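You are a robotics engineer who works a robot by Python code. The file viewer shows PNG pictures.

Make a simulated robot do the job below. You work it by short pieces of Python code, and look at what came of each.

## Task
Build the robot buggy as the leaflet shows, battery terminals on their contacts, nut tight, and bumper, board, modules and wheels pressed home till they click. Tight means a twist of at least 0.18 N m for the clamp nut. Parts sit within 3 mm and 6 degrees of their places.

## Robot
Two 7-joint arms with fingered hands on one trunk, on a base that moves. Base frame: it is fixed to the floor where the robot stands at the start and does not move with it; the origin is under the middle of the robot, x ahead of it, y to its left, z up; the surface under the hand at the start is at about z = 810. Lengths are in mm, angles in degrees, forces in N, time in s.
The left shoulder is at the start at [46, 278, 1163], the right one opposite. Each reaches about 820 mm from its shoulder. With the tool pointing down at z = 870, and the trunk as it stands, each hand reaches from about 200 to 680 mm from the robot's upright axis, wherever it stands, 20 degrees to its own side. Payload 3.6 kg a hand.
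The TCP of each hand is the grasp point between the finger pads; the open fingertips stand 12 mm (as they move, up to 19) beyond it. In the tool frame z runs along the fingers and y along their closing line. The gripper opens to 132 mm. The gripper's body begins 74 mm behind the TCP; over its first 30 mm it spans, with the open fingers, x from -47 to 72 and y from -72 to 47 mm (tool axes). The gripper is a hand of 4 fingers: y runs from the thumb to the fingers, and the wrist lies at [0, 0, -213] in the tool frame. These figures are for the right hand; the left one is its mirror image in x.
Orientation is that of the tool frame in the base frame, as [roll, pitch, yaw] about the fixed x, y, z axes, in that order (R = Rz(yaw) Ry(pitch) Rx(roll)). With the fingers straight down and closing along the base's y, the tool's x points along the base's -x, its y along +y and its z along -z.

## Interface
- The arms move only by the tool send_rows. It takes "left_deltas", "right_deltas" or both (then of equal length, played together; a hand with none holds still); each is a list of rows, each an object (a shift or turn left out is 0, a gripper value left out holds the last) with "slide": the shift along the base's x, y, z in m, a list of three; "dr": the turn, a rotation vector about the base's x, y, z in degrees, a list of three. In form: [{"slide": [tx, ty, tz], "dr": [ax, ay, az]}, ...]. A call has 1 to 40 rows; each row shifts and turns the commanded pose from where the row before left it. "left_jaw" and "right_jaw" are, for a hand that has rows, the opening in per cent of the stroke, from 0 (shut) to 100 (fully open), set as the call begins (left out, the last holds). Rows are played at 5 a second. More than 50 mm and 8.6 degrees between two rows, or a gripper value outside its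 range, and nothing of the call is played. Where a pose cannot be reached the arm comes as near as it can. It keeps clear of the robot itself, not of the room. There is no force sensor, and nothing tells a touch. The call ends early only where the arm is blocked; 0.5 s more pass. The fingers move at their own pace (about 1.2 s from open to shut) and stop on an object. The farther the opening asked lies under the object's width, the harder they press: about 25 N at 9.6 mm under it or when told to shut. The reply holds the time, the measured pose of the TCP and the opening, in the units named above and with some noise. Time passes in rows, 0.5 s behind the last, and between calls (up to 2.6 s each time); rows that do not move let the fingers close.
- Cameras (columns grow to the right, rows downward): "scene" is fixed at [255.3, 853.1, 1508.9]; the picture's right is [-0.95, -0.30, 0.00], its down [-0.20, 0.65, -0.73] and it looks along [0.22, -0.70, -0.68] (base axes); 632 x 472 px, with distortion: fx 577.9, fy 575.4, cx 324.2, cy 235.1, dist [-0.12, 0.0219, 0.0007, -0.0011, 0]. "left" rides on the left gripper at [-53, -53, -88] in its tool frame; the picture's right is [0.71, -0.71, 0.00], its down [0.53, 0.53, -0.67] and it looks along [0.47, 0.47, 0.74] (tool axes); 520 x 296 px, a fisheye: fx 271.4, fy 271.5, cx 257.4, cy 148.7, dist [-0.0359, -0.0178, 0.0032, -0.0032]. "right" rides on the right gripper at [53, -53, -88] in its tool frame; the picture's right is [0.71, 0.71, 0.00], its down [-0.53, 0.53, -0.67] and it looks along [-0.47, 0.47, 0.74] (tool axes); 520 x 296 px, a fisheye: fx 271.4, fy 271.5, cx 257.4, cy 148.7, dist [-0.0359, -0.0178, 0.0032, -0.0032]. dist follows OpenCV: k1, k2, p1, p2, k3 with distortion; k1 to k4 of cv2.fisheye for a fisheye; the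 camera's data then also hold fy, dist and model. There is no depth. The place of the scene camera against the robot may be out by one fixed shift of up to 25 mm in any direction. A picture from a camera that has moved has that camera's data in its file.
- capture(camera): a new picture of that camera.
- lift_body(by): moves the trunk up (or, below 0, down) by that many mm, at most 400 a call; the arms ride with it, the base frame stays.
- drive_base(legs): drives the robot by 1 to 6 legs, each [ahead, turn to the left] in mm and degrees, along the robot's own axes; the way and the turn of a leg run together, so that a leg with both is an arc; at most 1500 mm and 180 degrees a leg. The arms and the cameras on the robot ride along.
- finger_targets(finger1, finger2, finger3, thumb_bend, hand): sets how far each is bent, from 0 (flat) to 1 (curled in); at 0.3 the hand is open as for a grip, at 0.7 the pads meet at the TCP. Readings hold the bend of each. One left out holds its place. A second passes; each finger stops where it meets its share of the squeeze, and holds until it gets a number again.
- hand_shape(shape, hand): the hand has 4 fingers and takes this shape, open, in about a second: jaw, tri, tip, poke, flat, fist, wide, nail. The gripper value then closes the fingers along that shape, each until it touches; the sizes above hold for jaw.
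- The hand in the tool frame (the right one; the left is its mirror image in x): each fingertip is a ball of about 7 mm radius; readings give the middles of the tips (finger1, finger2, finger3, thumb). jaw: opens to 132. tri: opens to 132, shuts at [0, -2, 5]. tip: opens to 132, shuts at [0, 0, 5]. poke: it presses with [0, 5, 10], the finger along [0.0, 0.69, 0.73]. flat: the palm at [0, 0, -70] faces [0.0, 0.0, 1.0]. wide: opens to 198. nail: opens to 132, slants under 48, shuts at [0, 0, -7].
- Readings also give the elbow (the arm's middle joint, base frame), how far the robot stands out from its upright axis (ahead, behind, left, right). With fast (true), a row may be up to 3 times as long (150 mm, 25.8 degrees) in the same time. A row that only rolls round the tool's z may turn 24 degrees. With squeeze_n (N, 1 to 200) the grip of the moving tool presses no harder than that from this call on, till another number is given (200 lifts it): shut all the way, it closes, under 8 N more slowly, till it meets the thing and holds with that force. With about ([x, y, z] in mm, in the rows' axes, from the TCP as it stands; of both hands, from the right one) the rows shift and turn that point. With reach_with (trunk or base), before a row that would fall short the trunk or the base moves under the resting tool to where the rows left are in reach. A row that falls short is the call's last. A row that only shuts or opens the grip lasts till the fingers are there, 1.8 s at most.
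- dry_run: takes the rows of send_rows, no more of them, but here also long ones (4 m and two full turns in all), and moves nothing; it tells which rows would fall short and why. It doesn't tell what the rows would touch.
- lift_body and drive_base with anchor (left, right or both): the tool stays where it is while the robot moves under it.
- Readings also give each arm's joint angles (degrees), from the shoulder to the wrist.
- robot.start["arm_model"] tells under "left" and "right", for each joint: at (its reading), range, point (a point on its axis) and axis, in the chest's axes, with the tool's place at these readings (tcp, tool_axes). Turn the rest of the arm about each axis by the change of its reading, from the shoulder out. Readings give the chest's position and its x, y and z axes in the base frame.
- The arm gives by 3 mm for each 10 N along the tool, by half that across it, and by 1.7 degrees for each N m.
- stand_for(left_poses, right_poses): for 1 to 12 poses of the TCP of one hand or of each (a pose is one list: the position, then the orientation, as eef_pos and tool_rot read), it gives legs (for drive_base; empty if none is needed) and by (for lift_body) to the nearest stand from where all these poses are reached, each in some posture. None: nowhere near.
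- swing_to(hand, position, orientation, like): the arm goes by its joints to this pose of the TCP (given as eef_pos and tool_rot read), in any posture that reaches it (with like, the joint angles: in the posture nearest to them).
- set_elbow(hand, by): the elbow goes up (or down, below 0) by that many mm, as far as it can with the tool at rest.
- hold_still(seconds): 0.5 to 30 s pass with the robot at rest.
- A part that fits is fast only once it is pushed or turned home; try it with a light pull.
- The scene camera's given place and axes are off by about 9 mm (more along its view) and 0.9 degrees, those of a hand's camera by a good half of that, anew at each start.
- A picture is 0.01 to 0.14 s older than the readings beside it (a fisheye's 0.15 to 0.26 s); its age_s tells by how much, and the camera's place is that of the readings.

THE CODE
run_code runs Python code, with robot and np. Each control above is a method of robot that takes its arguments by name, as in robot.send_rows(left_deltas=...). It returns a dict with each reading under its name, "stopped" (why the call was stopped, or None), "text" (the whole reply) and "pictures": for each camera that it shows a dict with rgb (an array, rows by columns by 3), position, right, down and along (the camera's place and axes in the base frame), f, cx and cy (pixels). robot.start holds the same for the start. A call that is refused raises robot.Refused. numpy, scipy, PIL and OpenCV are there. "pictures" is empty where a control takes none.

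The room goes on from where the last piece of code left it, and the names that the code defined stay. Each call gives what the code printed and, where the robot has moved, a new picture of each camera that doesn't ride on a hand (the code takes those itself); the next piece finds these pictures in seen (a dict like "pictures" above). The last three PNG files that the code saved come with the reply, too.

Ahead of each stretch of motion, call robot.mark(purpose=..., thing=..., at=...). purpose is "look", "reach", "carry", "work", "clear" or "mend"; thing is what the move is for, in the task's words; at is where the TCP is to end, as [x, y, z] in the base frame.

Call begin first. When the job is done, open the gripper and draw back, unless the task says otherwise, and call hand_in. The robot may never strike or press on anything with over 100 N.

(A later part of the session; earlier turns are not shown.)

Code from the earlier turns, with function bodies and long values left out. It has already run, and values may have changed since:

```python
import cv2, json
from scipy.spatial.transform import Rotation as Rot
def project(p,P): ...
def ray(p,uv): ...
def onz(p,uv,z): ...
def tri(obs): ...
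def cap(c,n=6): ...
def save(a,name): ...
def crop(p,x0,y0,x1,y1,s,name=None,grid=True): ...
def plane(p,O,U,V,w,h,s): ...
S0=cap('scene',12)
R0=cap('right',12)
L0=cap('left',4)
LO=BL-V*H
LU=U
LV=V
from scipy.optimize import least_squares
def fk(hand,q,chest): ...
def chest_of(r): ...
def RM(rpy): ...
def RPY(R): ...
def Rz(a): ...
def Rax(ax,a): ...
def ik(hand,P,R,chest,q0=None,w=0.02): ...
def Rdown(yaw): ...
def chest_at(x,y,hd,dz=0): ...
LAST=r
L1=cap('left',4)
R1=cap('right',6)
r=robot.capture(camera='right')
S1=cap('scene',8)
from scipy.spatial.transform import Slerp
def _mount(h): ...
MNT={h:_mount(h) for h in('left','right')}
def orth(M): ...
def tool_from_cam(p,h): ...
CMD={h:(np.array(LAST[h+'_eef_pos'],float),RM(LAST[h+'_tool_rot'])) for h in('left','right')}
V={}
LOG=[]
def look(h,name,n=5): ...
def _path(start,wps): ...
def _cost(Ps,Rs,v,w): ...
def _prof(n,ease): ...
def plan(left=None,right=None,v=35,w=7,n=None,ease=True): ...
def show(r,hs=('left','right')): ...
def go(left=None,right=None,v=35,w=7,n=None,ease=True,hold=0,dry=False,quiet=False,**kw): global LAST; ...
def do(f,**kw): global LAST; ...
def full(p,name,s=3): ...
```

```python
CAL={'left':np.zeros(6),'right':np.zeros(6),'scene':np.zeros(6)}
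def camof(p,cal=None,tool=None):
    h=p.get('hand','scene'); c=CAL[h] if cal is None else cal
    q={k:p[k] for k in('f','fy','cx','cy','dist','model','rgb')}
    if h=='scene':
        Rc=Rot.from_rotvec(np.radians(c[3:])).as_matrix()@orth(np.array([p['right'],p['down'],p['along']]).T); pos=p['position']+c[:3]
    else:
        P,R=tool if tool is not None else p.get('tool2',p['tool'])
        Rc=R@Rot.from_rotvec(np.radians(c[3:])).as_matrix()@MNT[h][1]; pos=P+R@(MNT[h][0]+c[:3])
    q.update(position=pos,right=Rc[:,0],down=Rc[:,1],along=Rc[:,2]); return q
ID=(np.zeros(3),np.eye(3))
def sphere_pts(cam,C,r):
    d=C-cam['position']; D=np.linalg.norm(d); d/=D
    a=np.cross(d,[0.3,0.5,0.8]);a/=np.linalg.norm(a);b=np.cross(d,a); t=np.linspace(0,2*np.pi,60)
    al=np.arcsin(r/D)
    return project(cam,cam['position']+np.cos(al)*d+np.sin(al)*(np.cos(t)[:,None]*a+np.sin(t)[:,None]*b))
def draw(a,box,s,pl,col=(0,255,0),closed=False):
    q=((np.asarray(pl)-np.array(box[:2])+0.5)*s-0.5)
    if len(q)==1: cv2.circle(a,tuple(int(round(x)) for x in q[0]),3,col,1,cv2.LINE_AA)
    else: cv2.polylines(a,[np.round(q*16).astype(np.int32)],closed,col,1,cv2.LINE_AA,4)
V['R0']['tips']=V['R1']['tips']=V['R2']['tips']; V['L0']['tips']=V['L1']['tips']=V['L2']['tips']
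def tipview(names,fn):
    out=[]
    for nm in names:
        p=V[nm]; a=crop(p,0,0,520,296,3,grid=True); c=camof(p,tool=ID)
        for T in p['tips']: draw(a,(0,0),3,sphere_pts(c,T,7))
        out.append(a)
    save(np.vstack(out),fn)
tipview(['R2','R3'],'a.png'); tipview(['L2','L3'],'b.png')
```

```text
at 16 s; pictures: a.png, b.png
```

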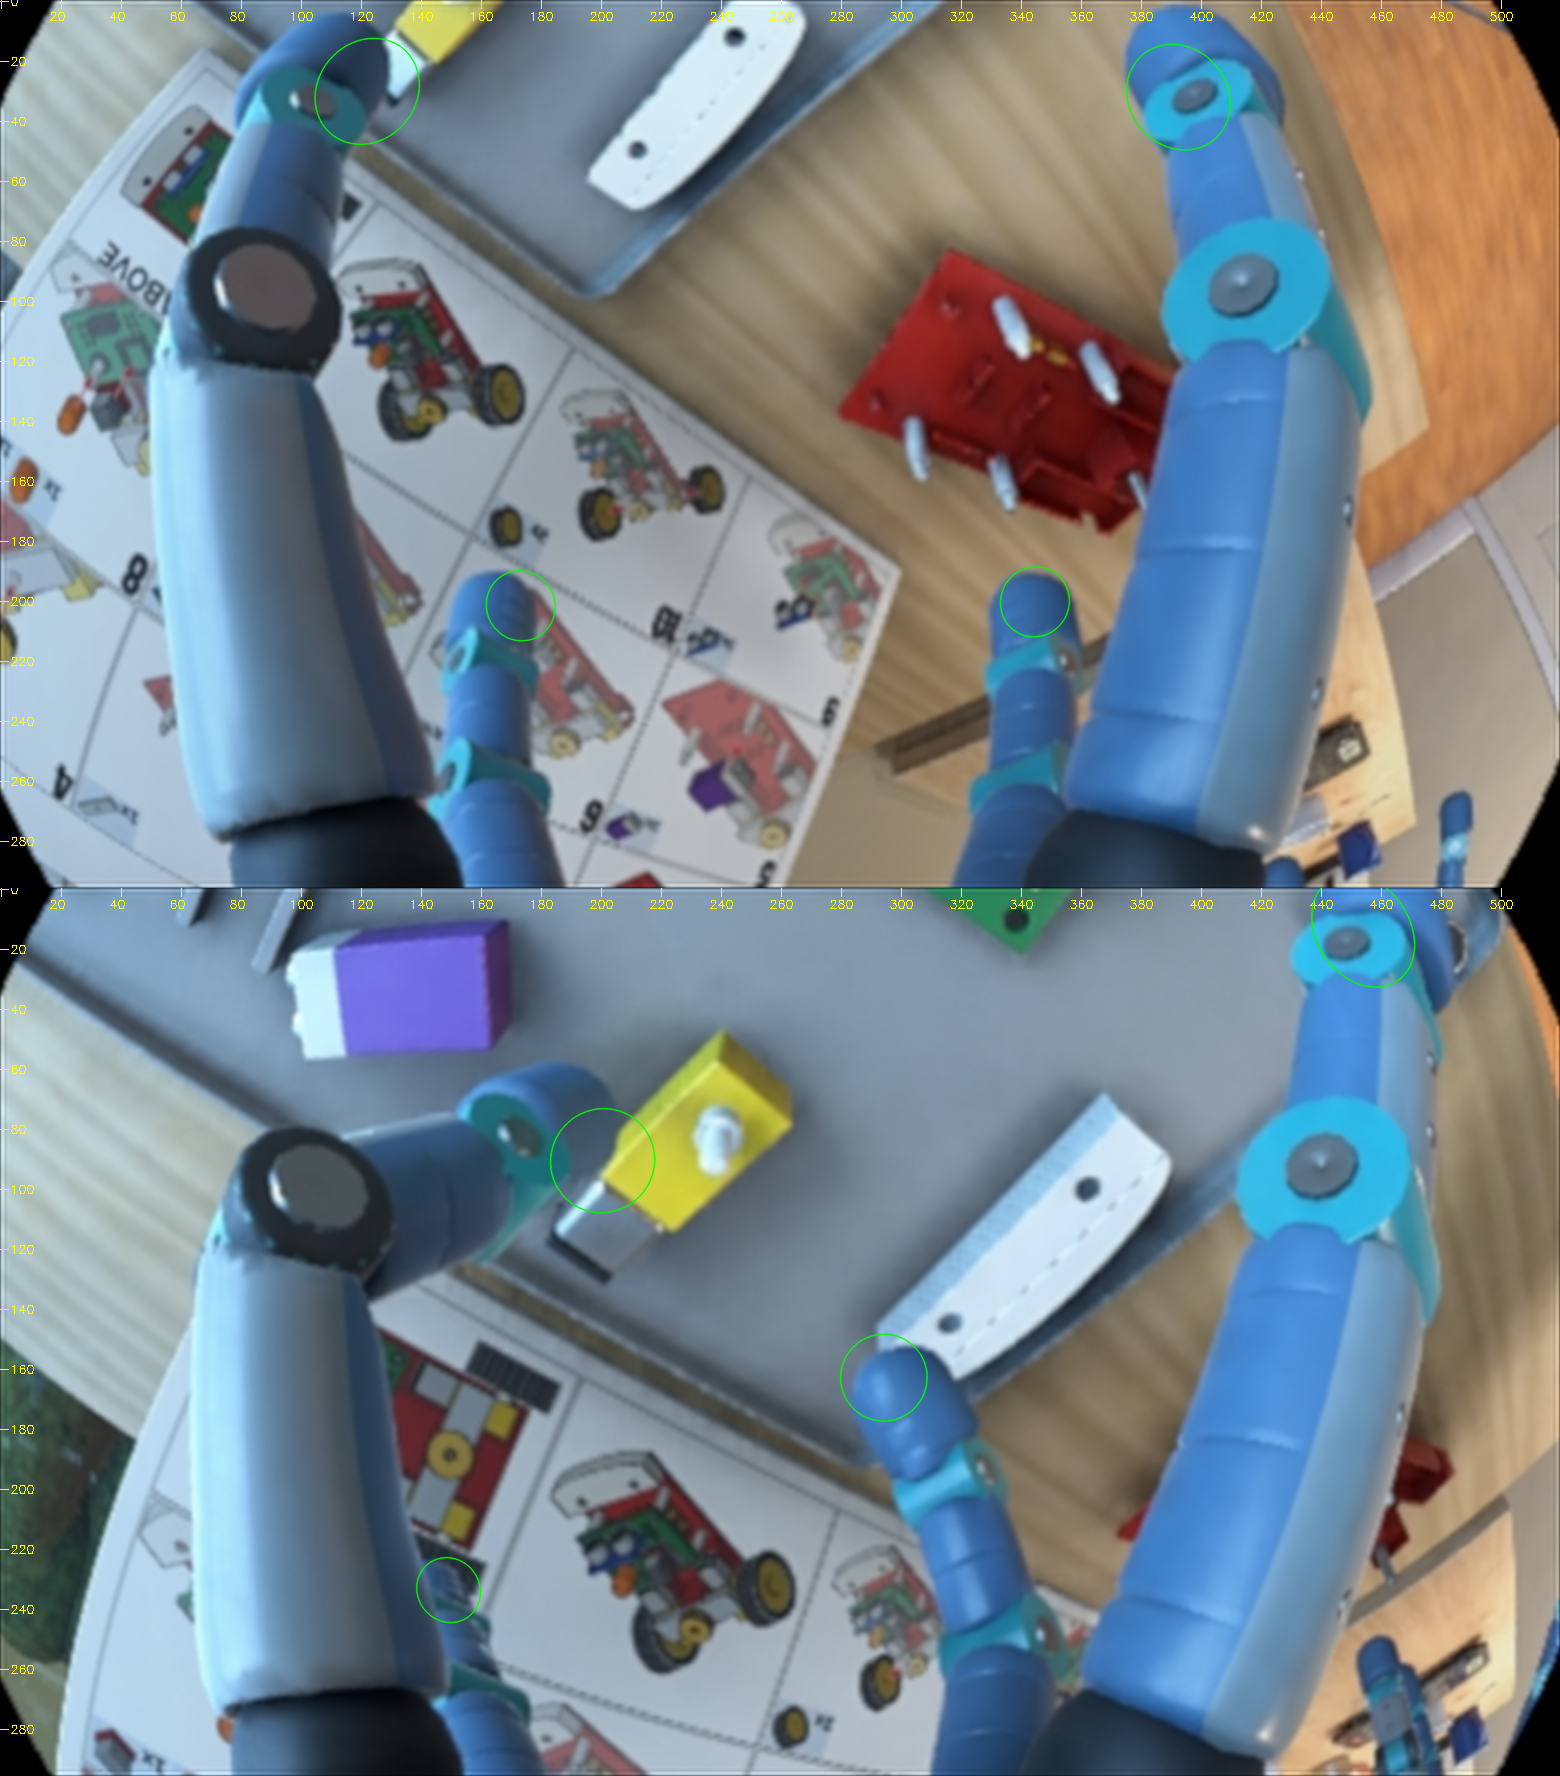

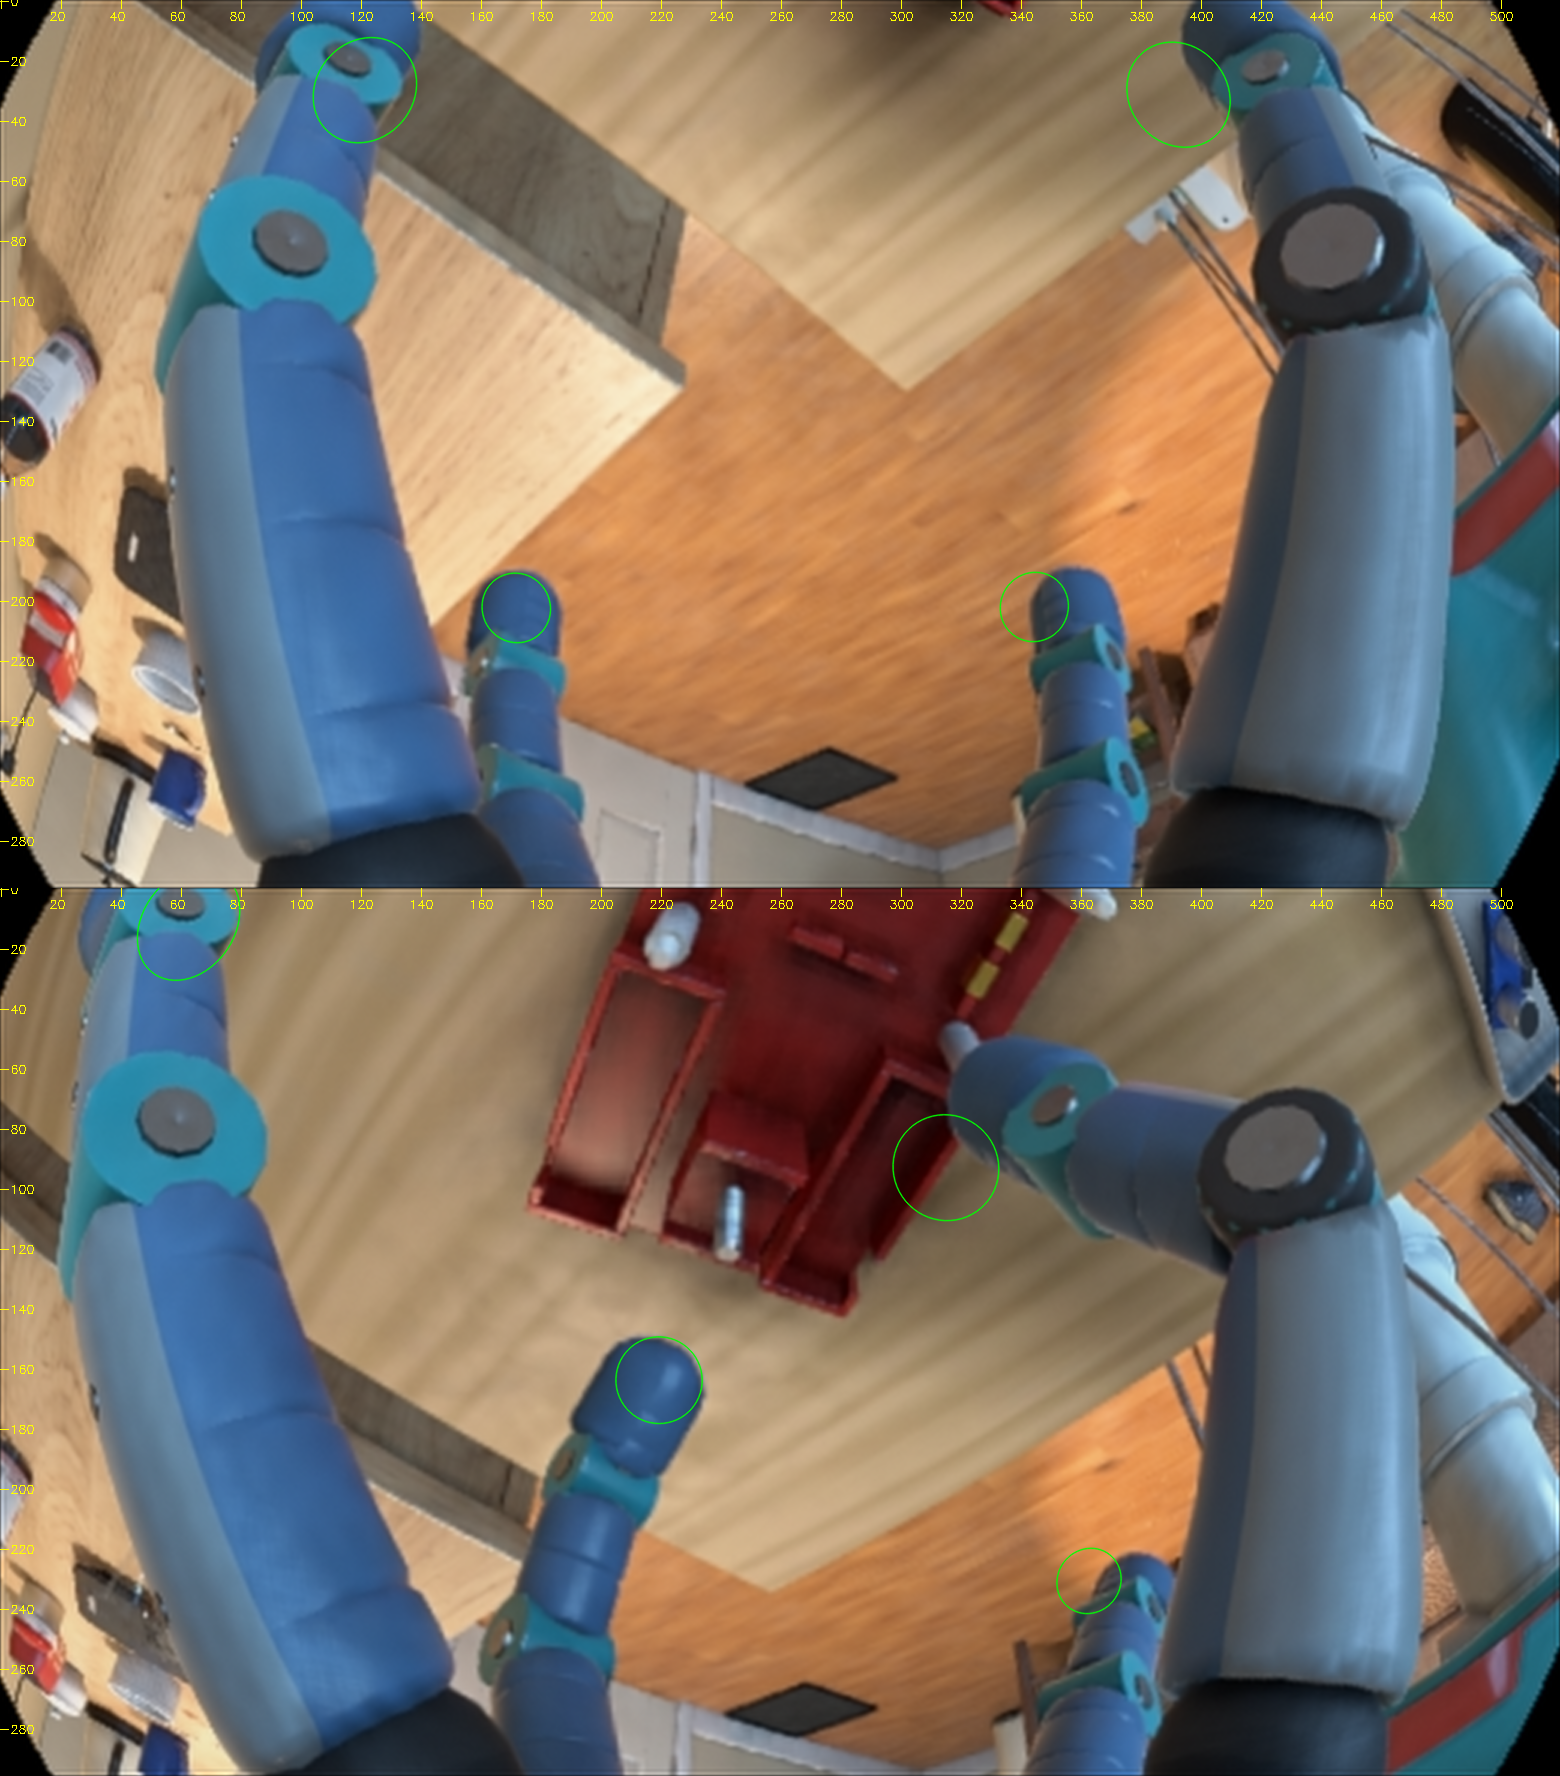

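```python
def tile(items,cols):
    h=max(a.shape[0] for a in items); w=max(a.shape[1] for a in items)
    rows=int(np.ceil(len(items)/cols)); o=np.zeros((rows*h,cols*w,3),np.uint8)
    for i,a in enumerate(items): o[(i//cols)*h:(i//cols)*h+a.shape[0],(i%cols)*w:(i%cols)*w+a.shape[1]]=a
    return o
def fingermask(p):
    a=cv2.GaussianBlur(p['rgb'].astype(np.float32),(0,0),0.5)
    return (a[...,2]-a[...,0])/(a[...,2]+a[...,0]+1)
def edge_ring(p,c,r0,r1,a0,a1,n=25):
    m=fingermask(p); out=[]
    for t in np.radians(np.linspace(a0,a1,n)):
        rs=np.arange(r0,r1,0.2); X=c[0]+rs*np.cos(t); Y=c[1]-rs*np.sin(t)
        if Y.min()<0.5: continue
        A=cv2.remap(p['rgb'].astype(np.float32),X[None].astype(np.float32),Y[None].astype(np.float32),cv2.INTER_CUBIC)[0]
        g=np.linalg.norm(np.gradient(cv2.GaussianBlur(A[None],(0,0),3)[0],axis=0),axis=1); i=np.argmax(g[2:-2])+2
        out.append([X[i],Y[i]])
    return np.array(out)
spec={'R':[('R1',3,(110,24),14,27,-10,130),('R1',0,(395,21),14,27,55,190),('R1',2,(164,204),10,18,15,165),('R1',1,(343,204),10,18,15,165),('R3',3,(185,78),15,25,0,100),('R3',1,(300,168),12,21,50,200)],
      'L':[('L2',2,(171,204),10,19,15,165),('L0',1,(171,204),10,19,15,165),('L2',1,(357,203),10,19,15,165),('L2',3,(413,12),15,26,150,215),('L2',0,(120,11),15,26,-30,25),('L3',1,(217,166),12,22,-20,130),('L3',3,(336,70),15,26,80,220)]}
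# left camera: picture's left is finger2 (+y), picture's right is finger3
spec['L']=[('L2',1,(171,204),10,19,15,165),('L2',2,(357,203),10,19,15,165),('L0',3,(413,12),15,26,150,215),('L2',0,(120,11),15,26,-30,25),('L3',1,(217,166),12,22,-20,130),('L3',3,(336,70),15,26,80,220)]
SIL={}
for k in 'RL':
    its=[]; SIL[k]=[]
    for nm,f,c,r0,r1,a0,a1 in spec[k]:
        e=edge_ring(V[nm],c,r0,r1,a0,a1); SIL[k].append((nm,f,e))
        box=(c[0]-35,c[1]-28,c[0]+35,c[1]+42); a=crop(V[nm],*box,7)
        for x in e: draw(a,box,7,[x],(255,0,0))
        its.append(a)
    save(tile(its,3),'a.png' if k=='R' else 'b.png')
```

```text
at 16 s; pictures: a.png, b.png
```

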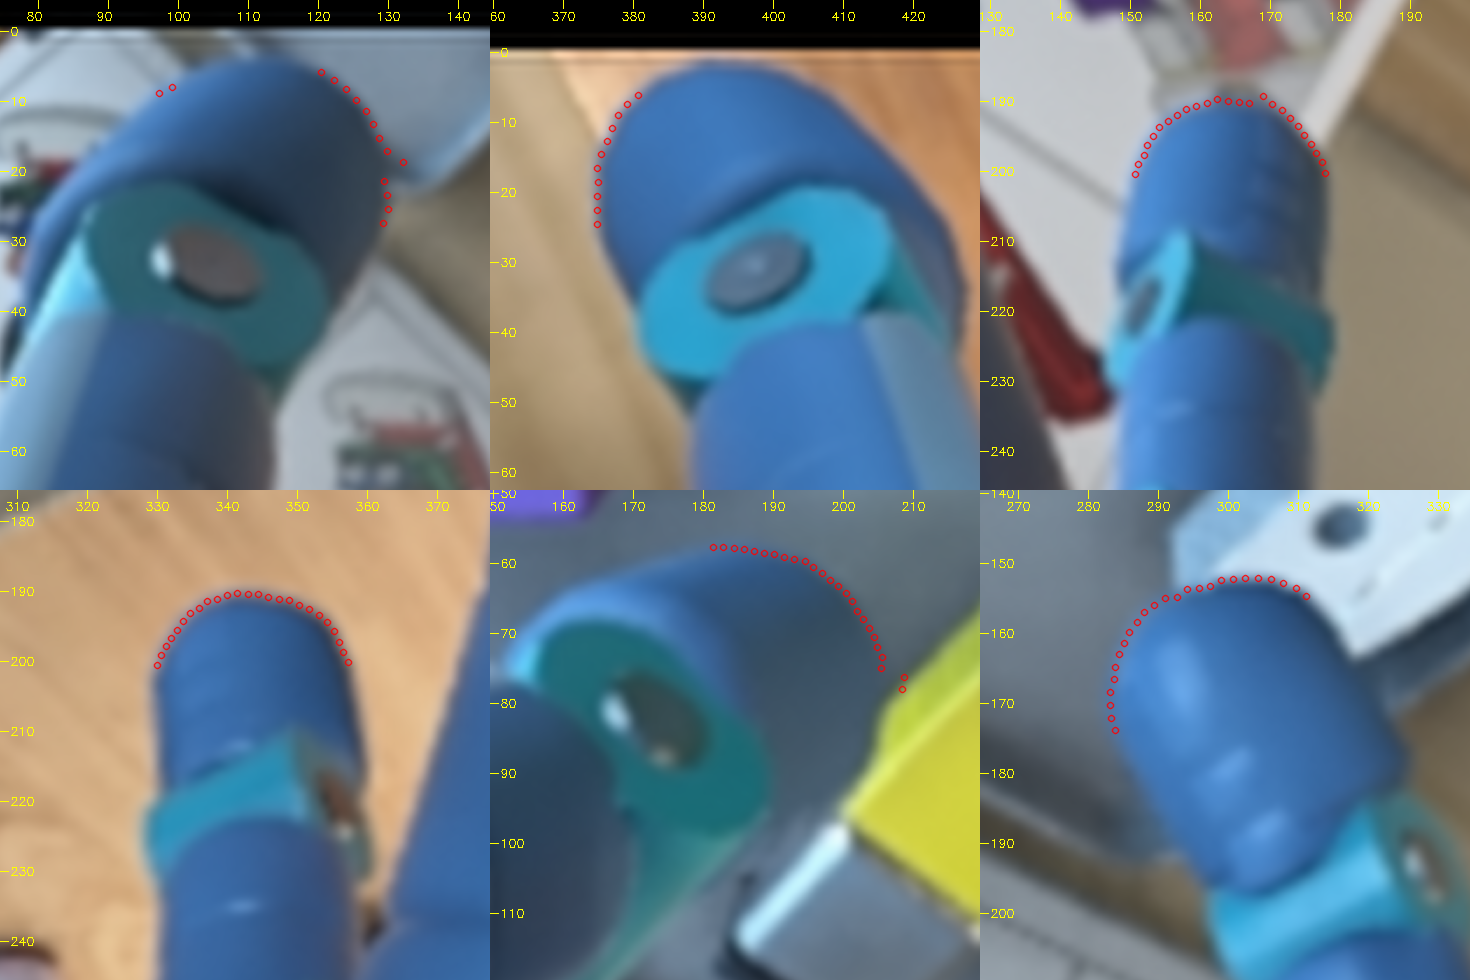

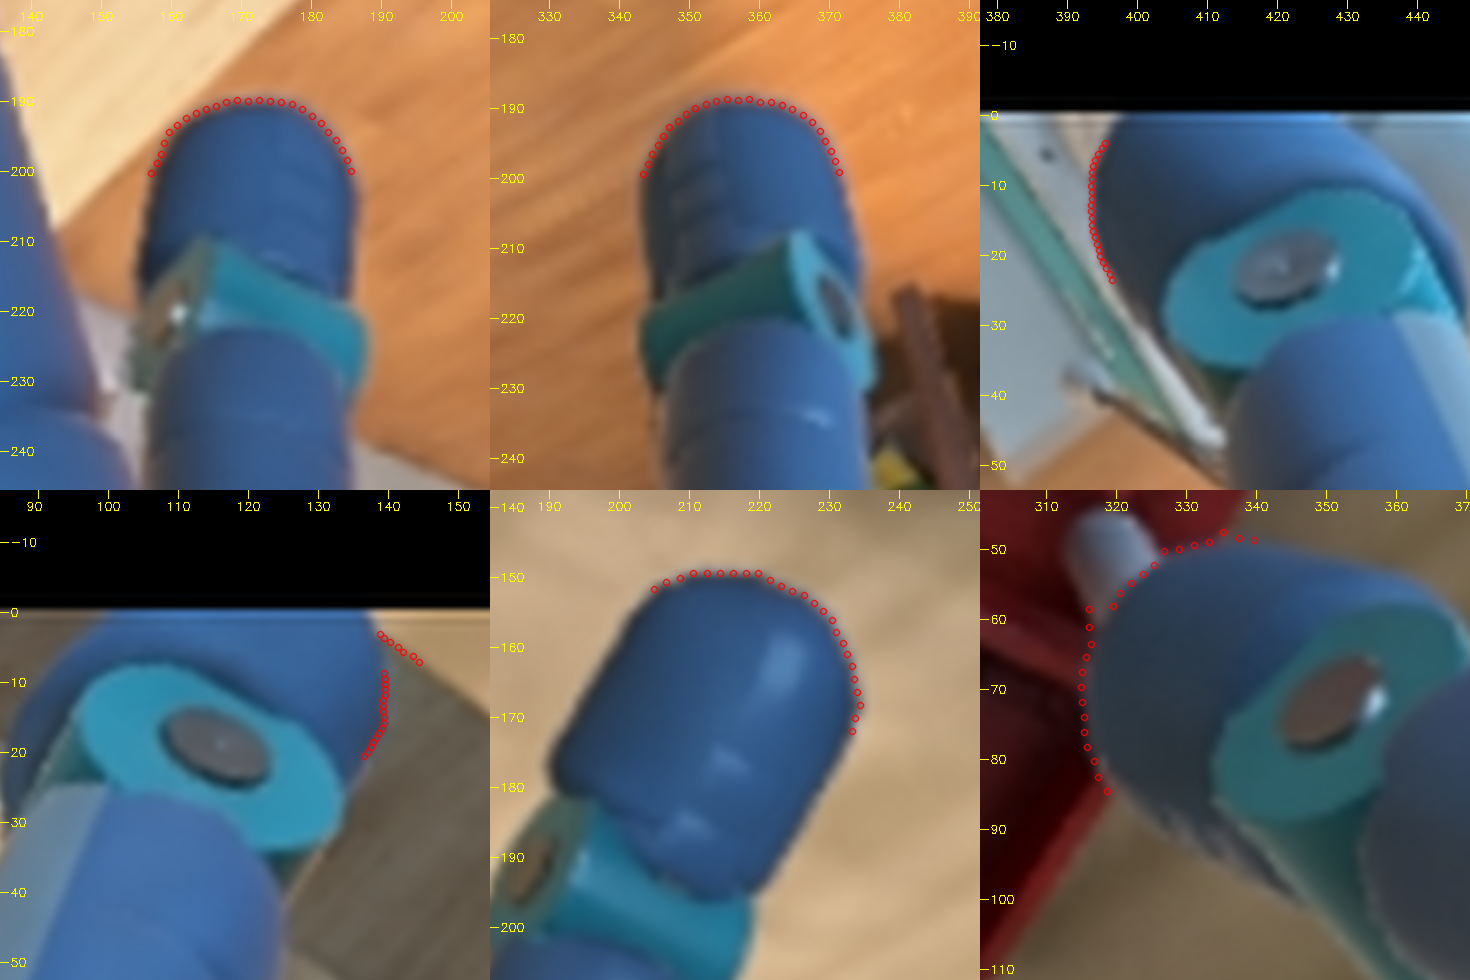

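```python
V['S0']['hand']='scene'; V['S1']['hand']='scene'
def sil_res(h,cal,rho,dl):
    out=[]
    for nm,f,e in SIL[h[0].upper()]:
        c=camof(V[nm],cal,ID); T=V[nm]['tips'][f].copy()
        if nm in('R1','L2','L0'): # jaw shape: use the stated symmetric places
            T=np.array([[72.6*(1 if h=='right' else -1),0,5],[0,72.6,5],[-72.6*(1 if h=='right' else -1),0,5],[0,-72.6,5]])[f].astype(float)
        T=T+np.array([0,0,dl]); d=T-c['position']; D=np.linalg.norm(d)
        ang=np.arccos(np.clip(ray(c,e)@(d/D),-1,1)); out.append((np.sin(ang)*D-rho))
    return np.concatenate(out)
def f(x):
    return np.r_[sil_res('right',x[:6],x[12],x[13])/1.5,sil_res('left',x[6:12],x[12],x[13])/1.5,x[3:6]/0.3,x[9:12]/0.3,x[:3]/5,x[6:9]/5,(x[12]+x[13]-7.2)/0.3]
s=least_squares(f,np.r_[np.zeros(12),8,-1],loss='soft_l1',f_scale=0.5); print(s.x, np.std(s.fun[:-13]*1.5))
CAL['right']=s.x[:6].copy(); CAL['left']=s.x[6:12].copy()
def gray(a): 
    g=a.astype(np.float32); return g-cv2.GaussianBlur(g,(0,0),10)
def valid_mask(p):
    m=np.ones(p['rgb'].shape[:2],np.float32); m[:2]=0;m[-2:]=0;m[:,:2]=0;m[:,-2:]=0; return m
def match_plane(ref,others,O,U,Vv,w,h,sc=2,half=22,srch=26,thr=0.8,step=14):
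    A=gray(plane(camof(V[ref]),O,U,Vv,w,h,sc)); tr=[]
    Bs={o:gray(plane(camof(V[o]),O,U,Vv,w,h,sc)) for o in others}
    g=cv2.cvtColor(A,cv2.COLOR_RGB2GRAY)
    pts=cv2.goodFeaturesToTrack(cv2.GaussianBlur(g,(0,0),2),300,0.02,step*sc,blockSize=15).reshape(-1,2).astype(int)
    for x,y in pts:
        m=half+srch
        if x<m or y<m or x>=A.shape[1]-m or y>=A.shape[0]-m: continue
        T=A[y-half:y+half+1,x-half:x+half+1]; X0=O+U*x/sc+Vv*y/sc; obs={ref:project(camof(V[ref]),X0)}
        for o in others:
            cc=cv2.matchTemplate(Bs[o][y-m:y+m+1,x-m:x+m+1],T,cv2.TM_CCOEFF_NORMED); j,i=np.unravel_index(cc.argmax(),cc.shape)
            if cc[j,i]<thr or not(0<i<cc.shape[1]-1 and 0<j<cc.shape[0]-1): continue
            dx=0.5*(cc[j,i-1]-cc[j,i+1])/(cc[j,i-1]-2*cc[j,i]+cc[j,i+1]); dy=0.5*(cc[j-1,i]-cc[j+1,i])/(cc[j-1,i]-2*cc[j,i]+cc[j+1,i])
            obs[o]=project(camof(V[o]),O+U*(x+i-srch+dx)/sc+Vv*(y+j-srch+dy)/sc)
        if len(obs)>=2: tr.append((X0,obs))
    return tr
TL=match_plane('S0',['R0','R1','R2','R3'],LO-LU*20-LV*20,LU,LV,470,350,srch=30,thr=0.78)
from collections import Counter
print(len(TL),Counter(k for X,o in TL for k in o))
crop(V['L3'],165,0,375,150,7,'a.png'); crop(V['R2'],270,75,400,185,10,'b.png'); crop(V['R3'],170,30,400,175,7,'c.png');
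```

```text
[-2.7   5.78  4.06  0.17  0.05  0.    5.07 11.36  5.31  0.89 -0.54  0.07  7.5  -0.32] 1.5876769144388518
148 Counter({'S0': 148, 'R2': 88, 'R1': 82, 'R0': 75, 'R3': 31})
at 16 s; pictures: a.png, b.png, c.png
```

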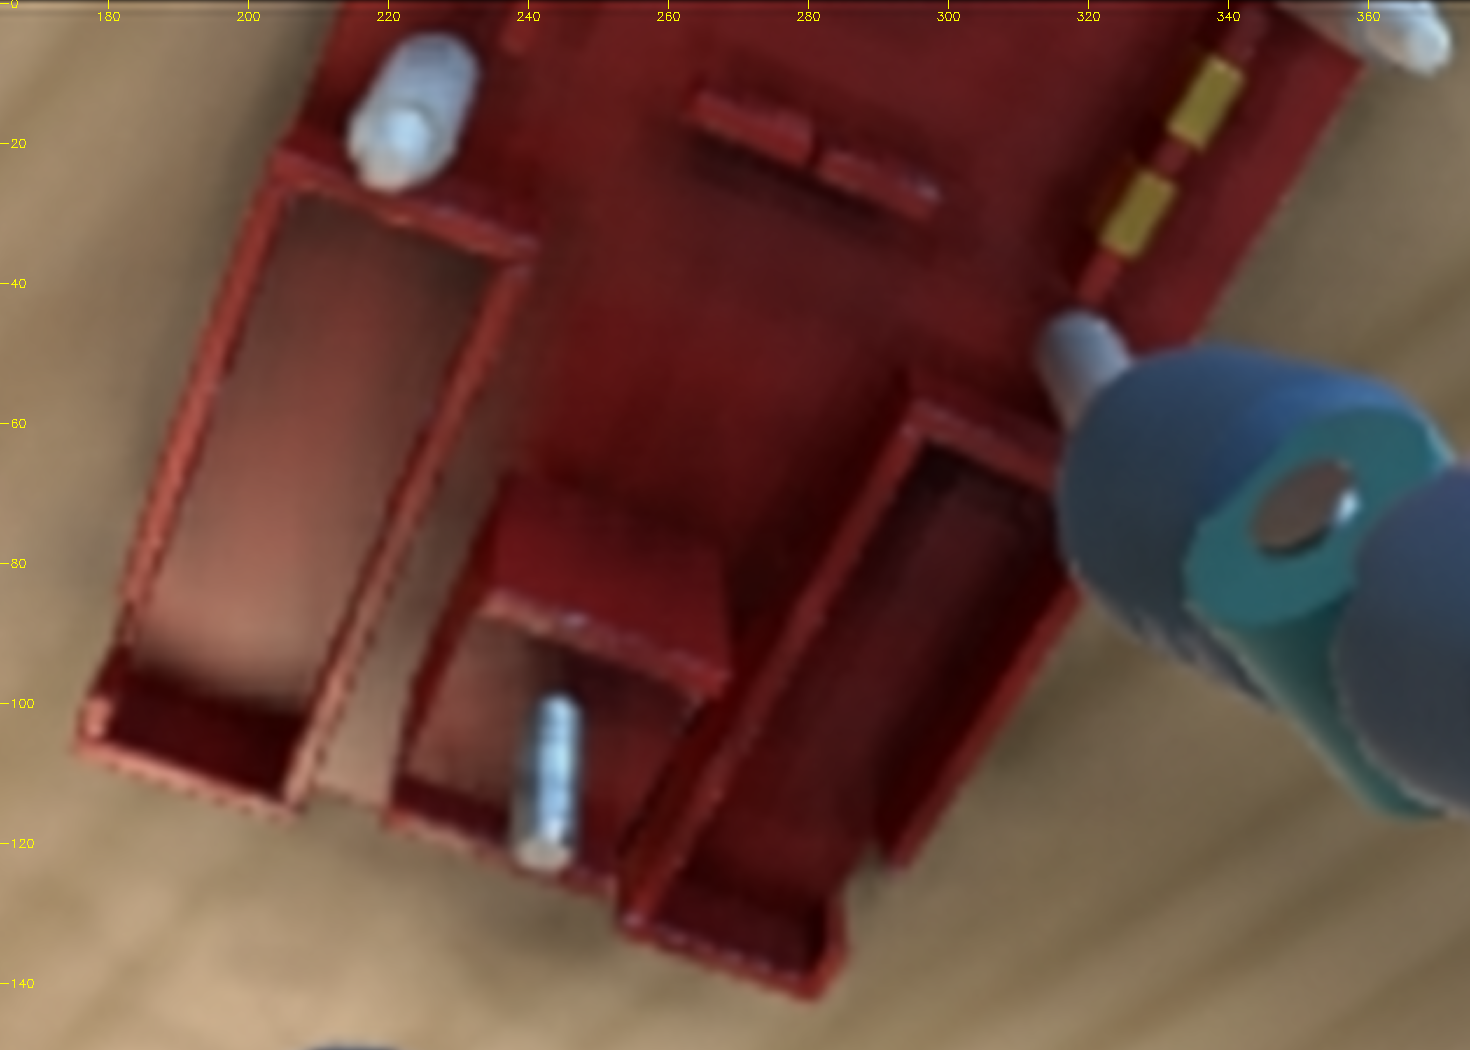

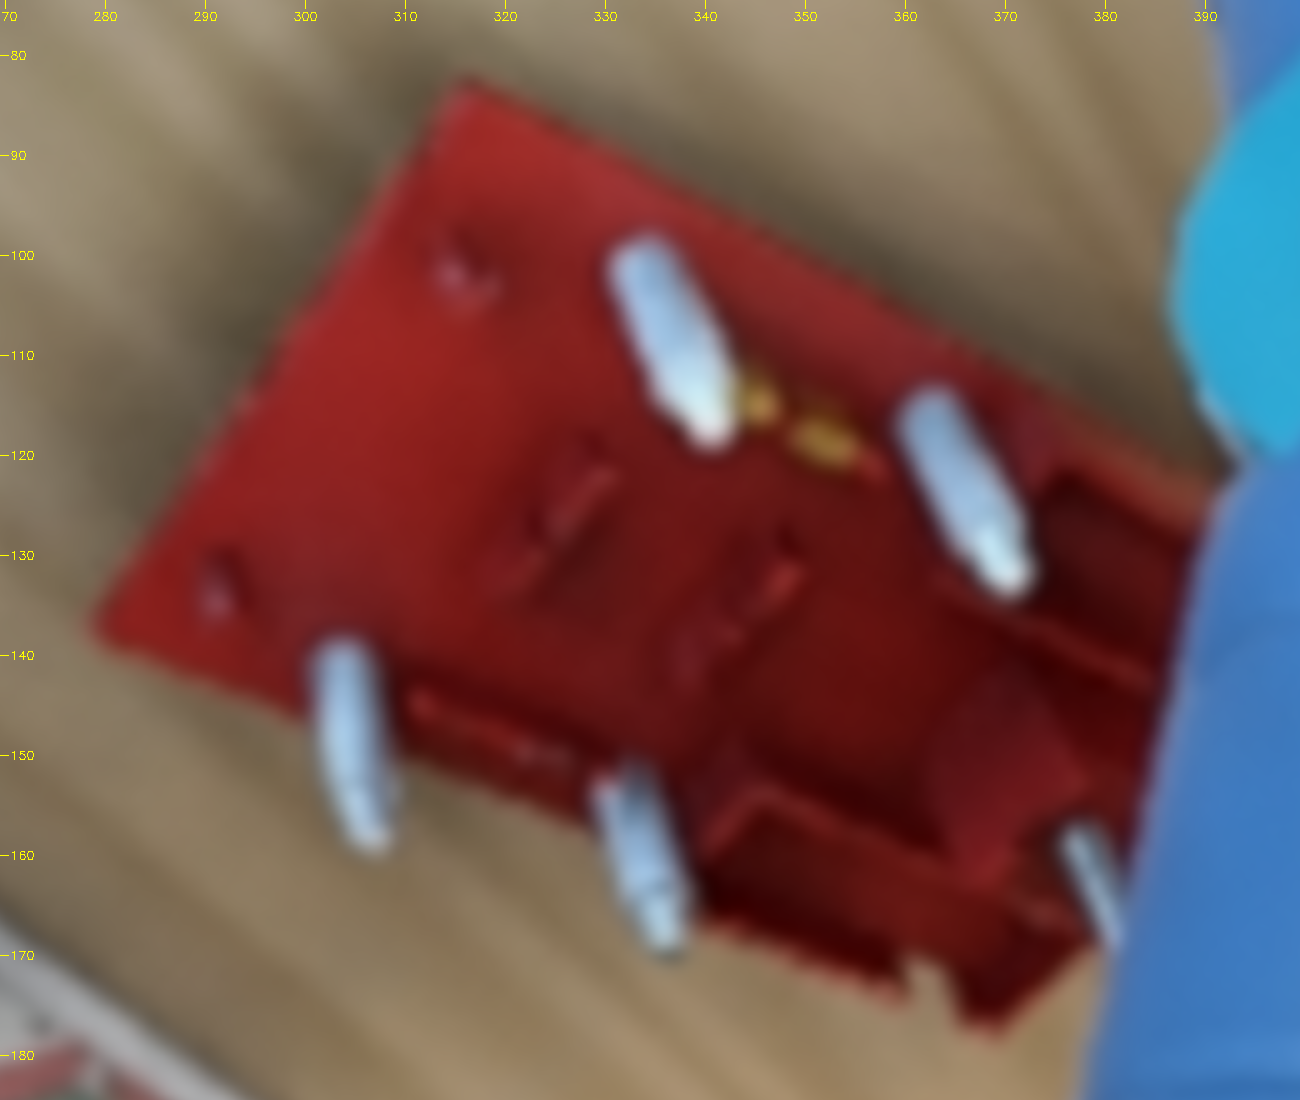

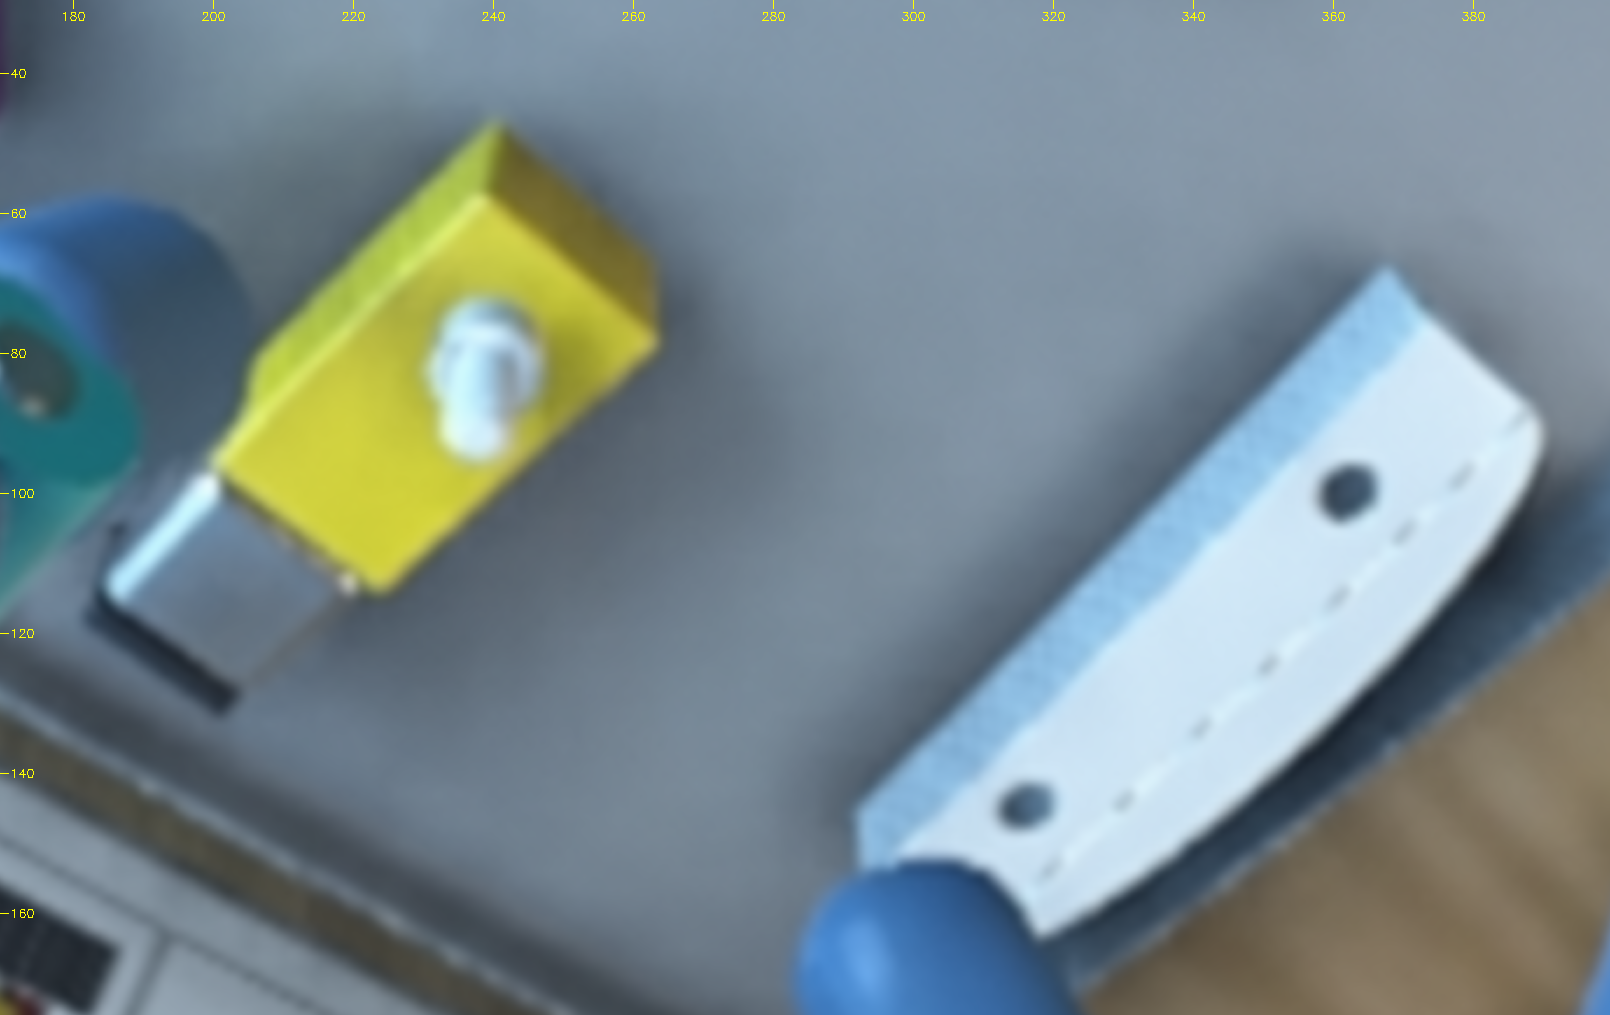

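```python
for h in('right','left'):
    r_=sil_res(h,CAL[h],s.x[12],s.x[13]); i=0
    for nm,f_,e in SIL[h[0].upper()]:
        print(h,nm,f_,r_[i:i+len(e)][::4]); i+=len(e)
tipview(['R2','R3'],'a.png'); tipview(['L2','L3'],'b.png')
```

```text
right R1 3 [ 0.77  1.2  -0.23 -0.57]
right R1 0 [-0.24  0.12  0.63]
right R1 2 [ 0.67  0.17  0.29 -0.47 -0.24  0.07  0.55]
right R1 1 [ 0.35  0.04 -0.44 -0.39  0.18  0.3   0.77]
right R3 3 [-0.76 -0.88 -0.1   0.82  1.6   2.2   3.09]
right R3 1 [ 1.79 -0.57 -3.17 -4.79 -4.68 -2.97 -0.57]
left L2 1 [ 0.64  0.31  0.13 -0.49 -0.24  0.44  0.68]
left L2 2 [ 0.83  0.36 -0.22 -0.56 -0.15  0.05  0.46]
left L0 3 [-0.32 -0.04 -0.03  0.21  0.42  0.57]
left L2 0 [ 0.48  0.46  0.3  -0.03 -0.31  0.33]
left L3 1 [-0.62 -2.88 -4.68 -4.64 -2.88 -0.74  1.69]
left L3 3 [ 3.52  2.8   1.65  1.42 -0.44 -1.46 -1.95]
at 16 s; pictures: a.png, b.png
```

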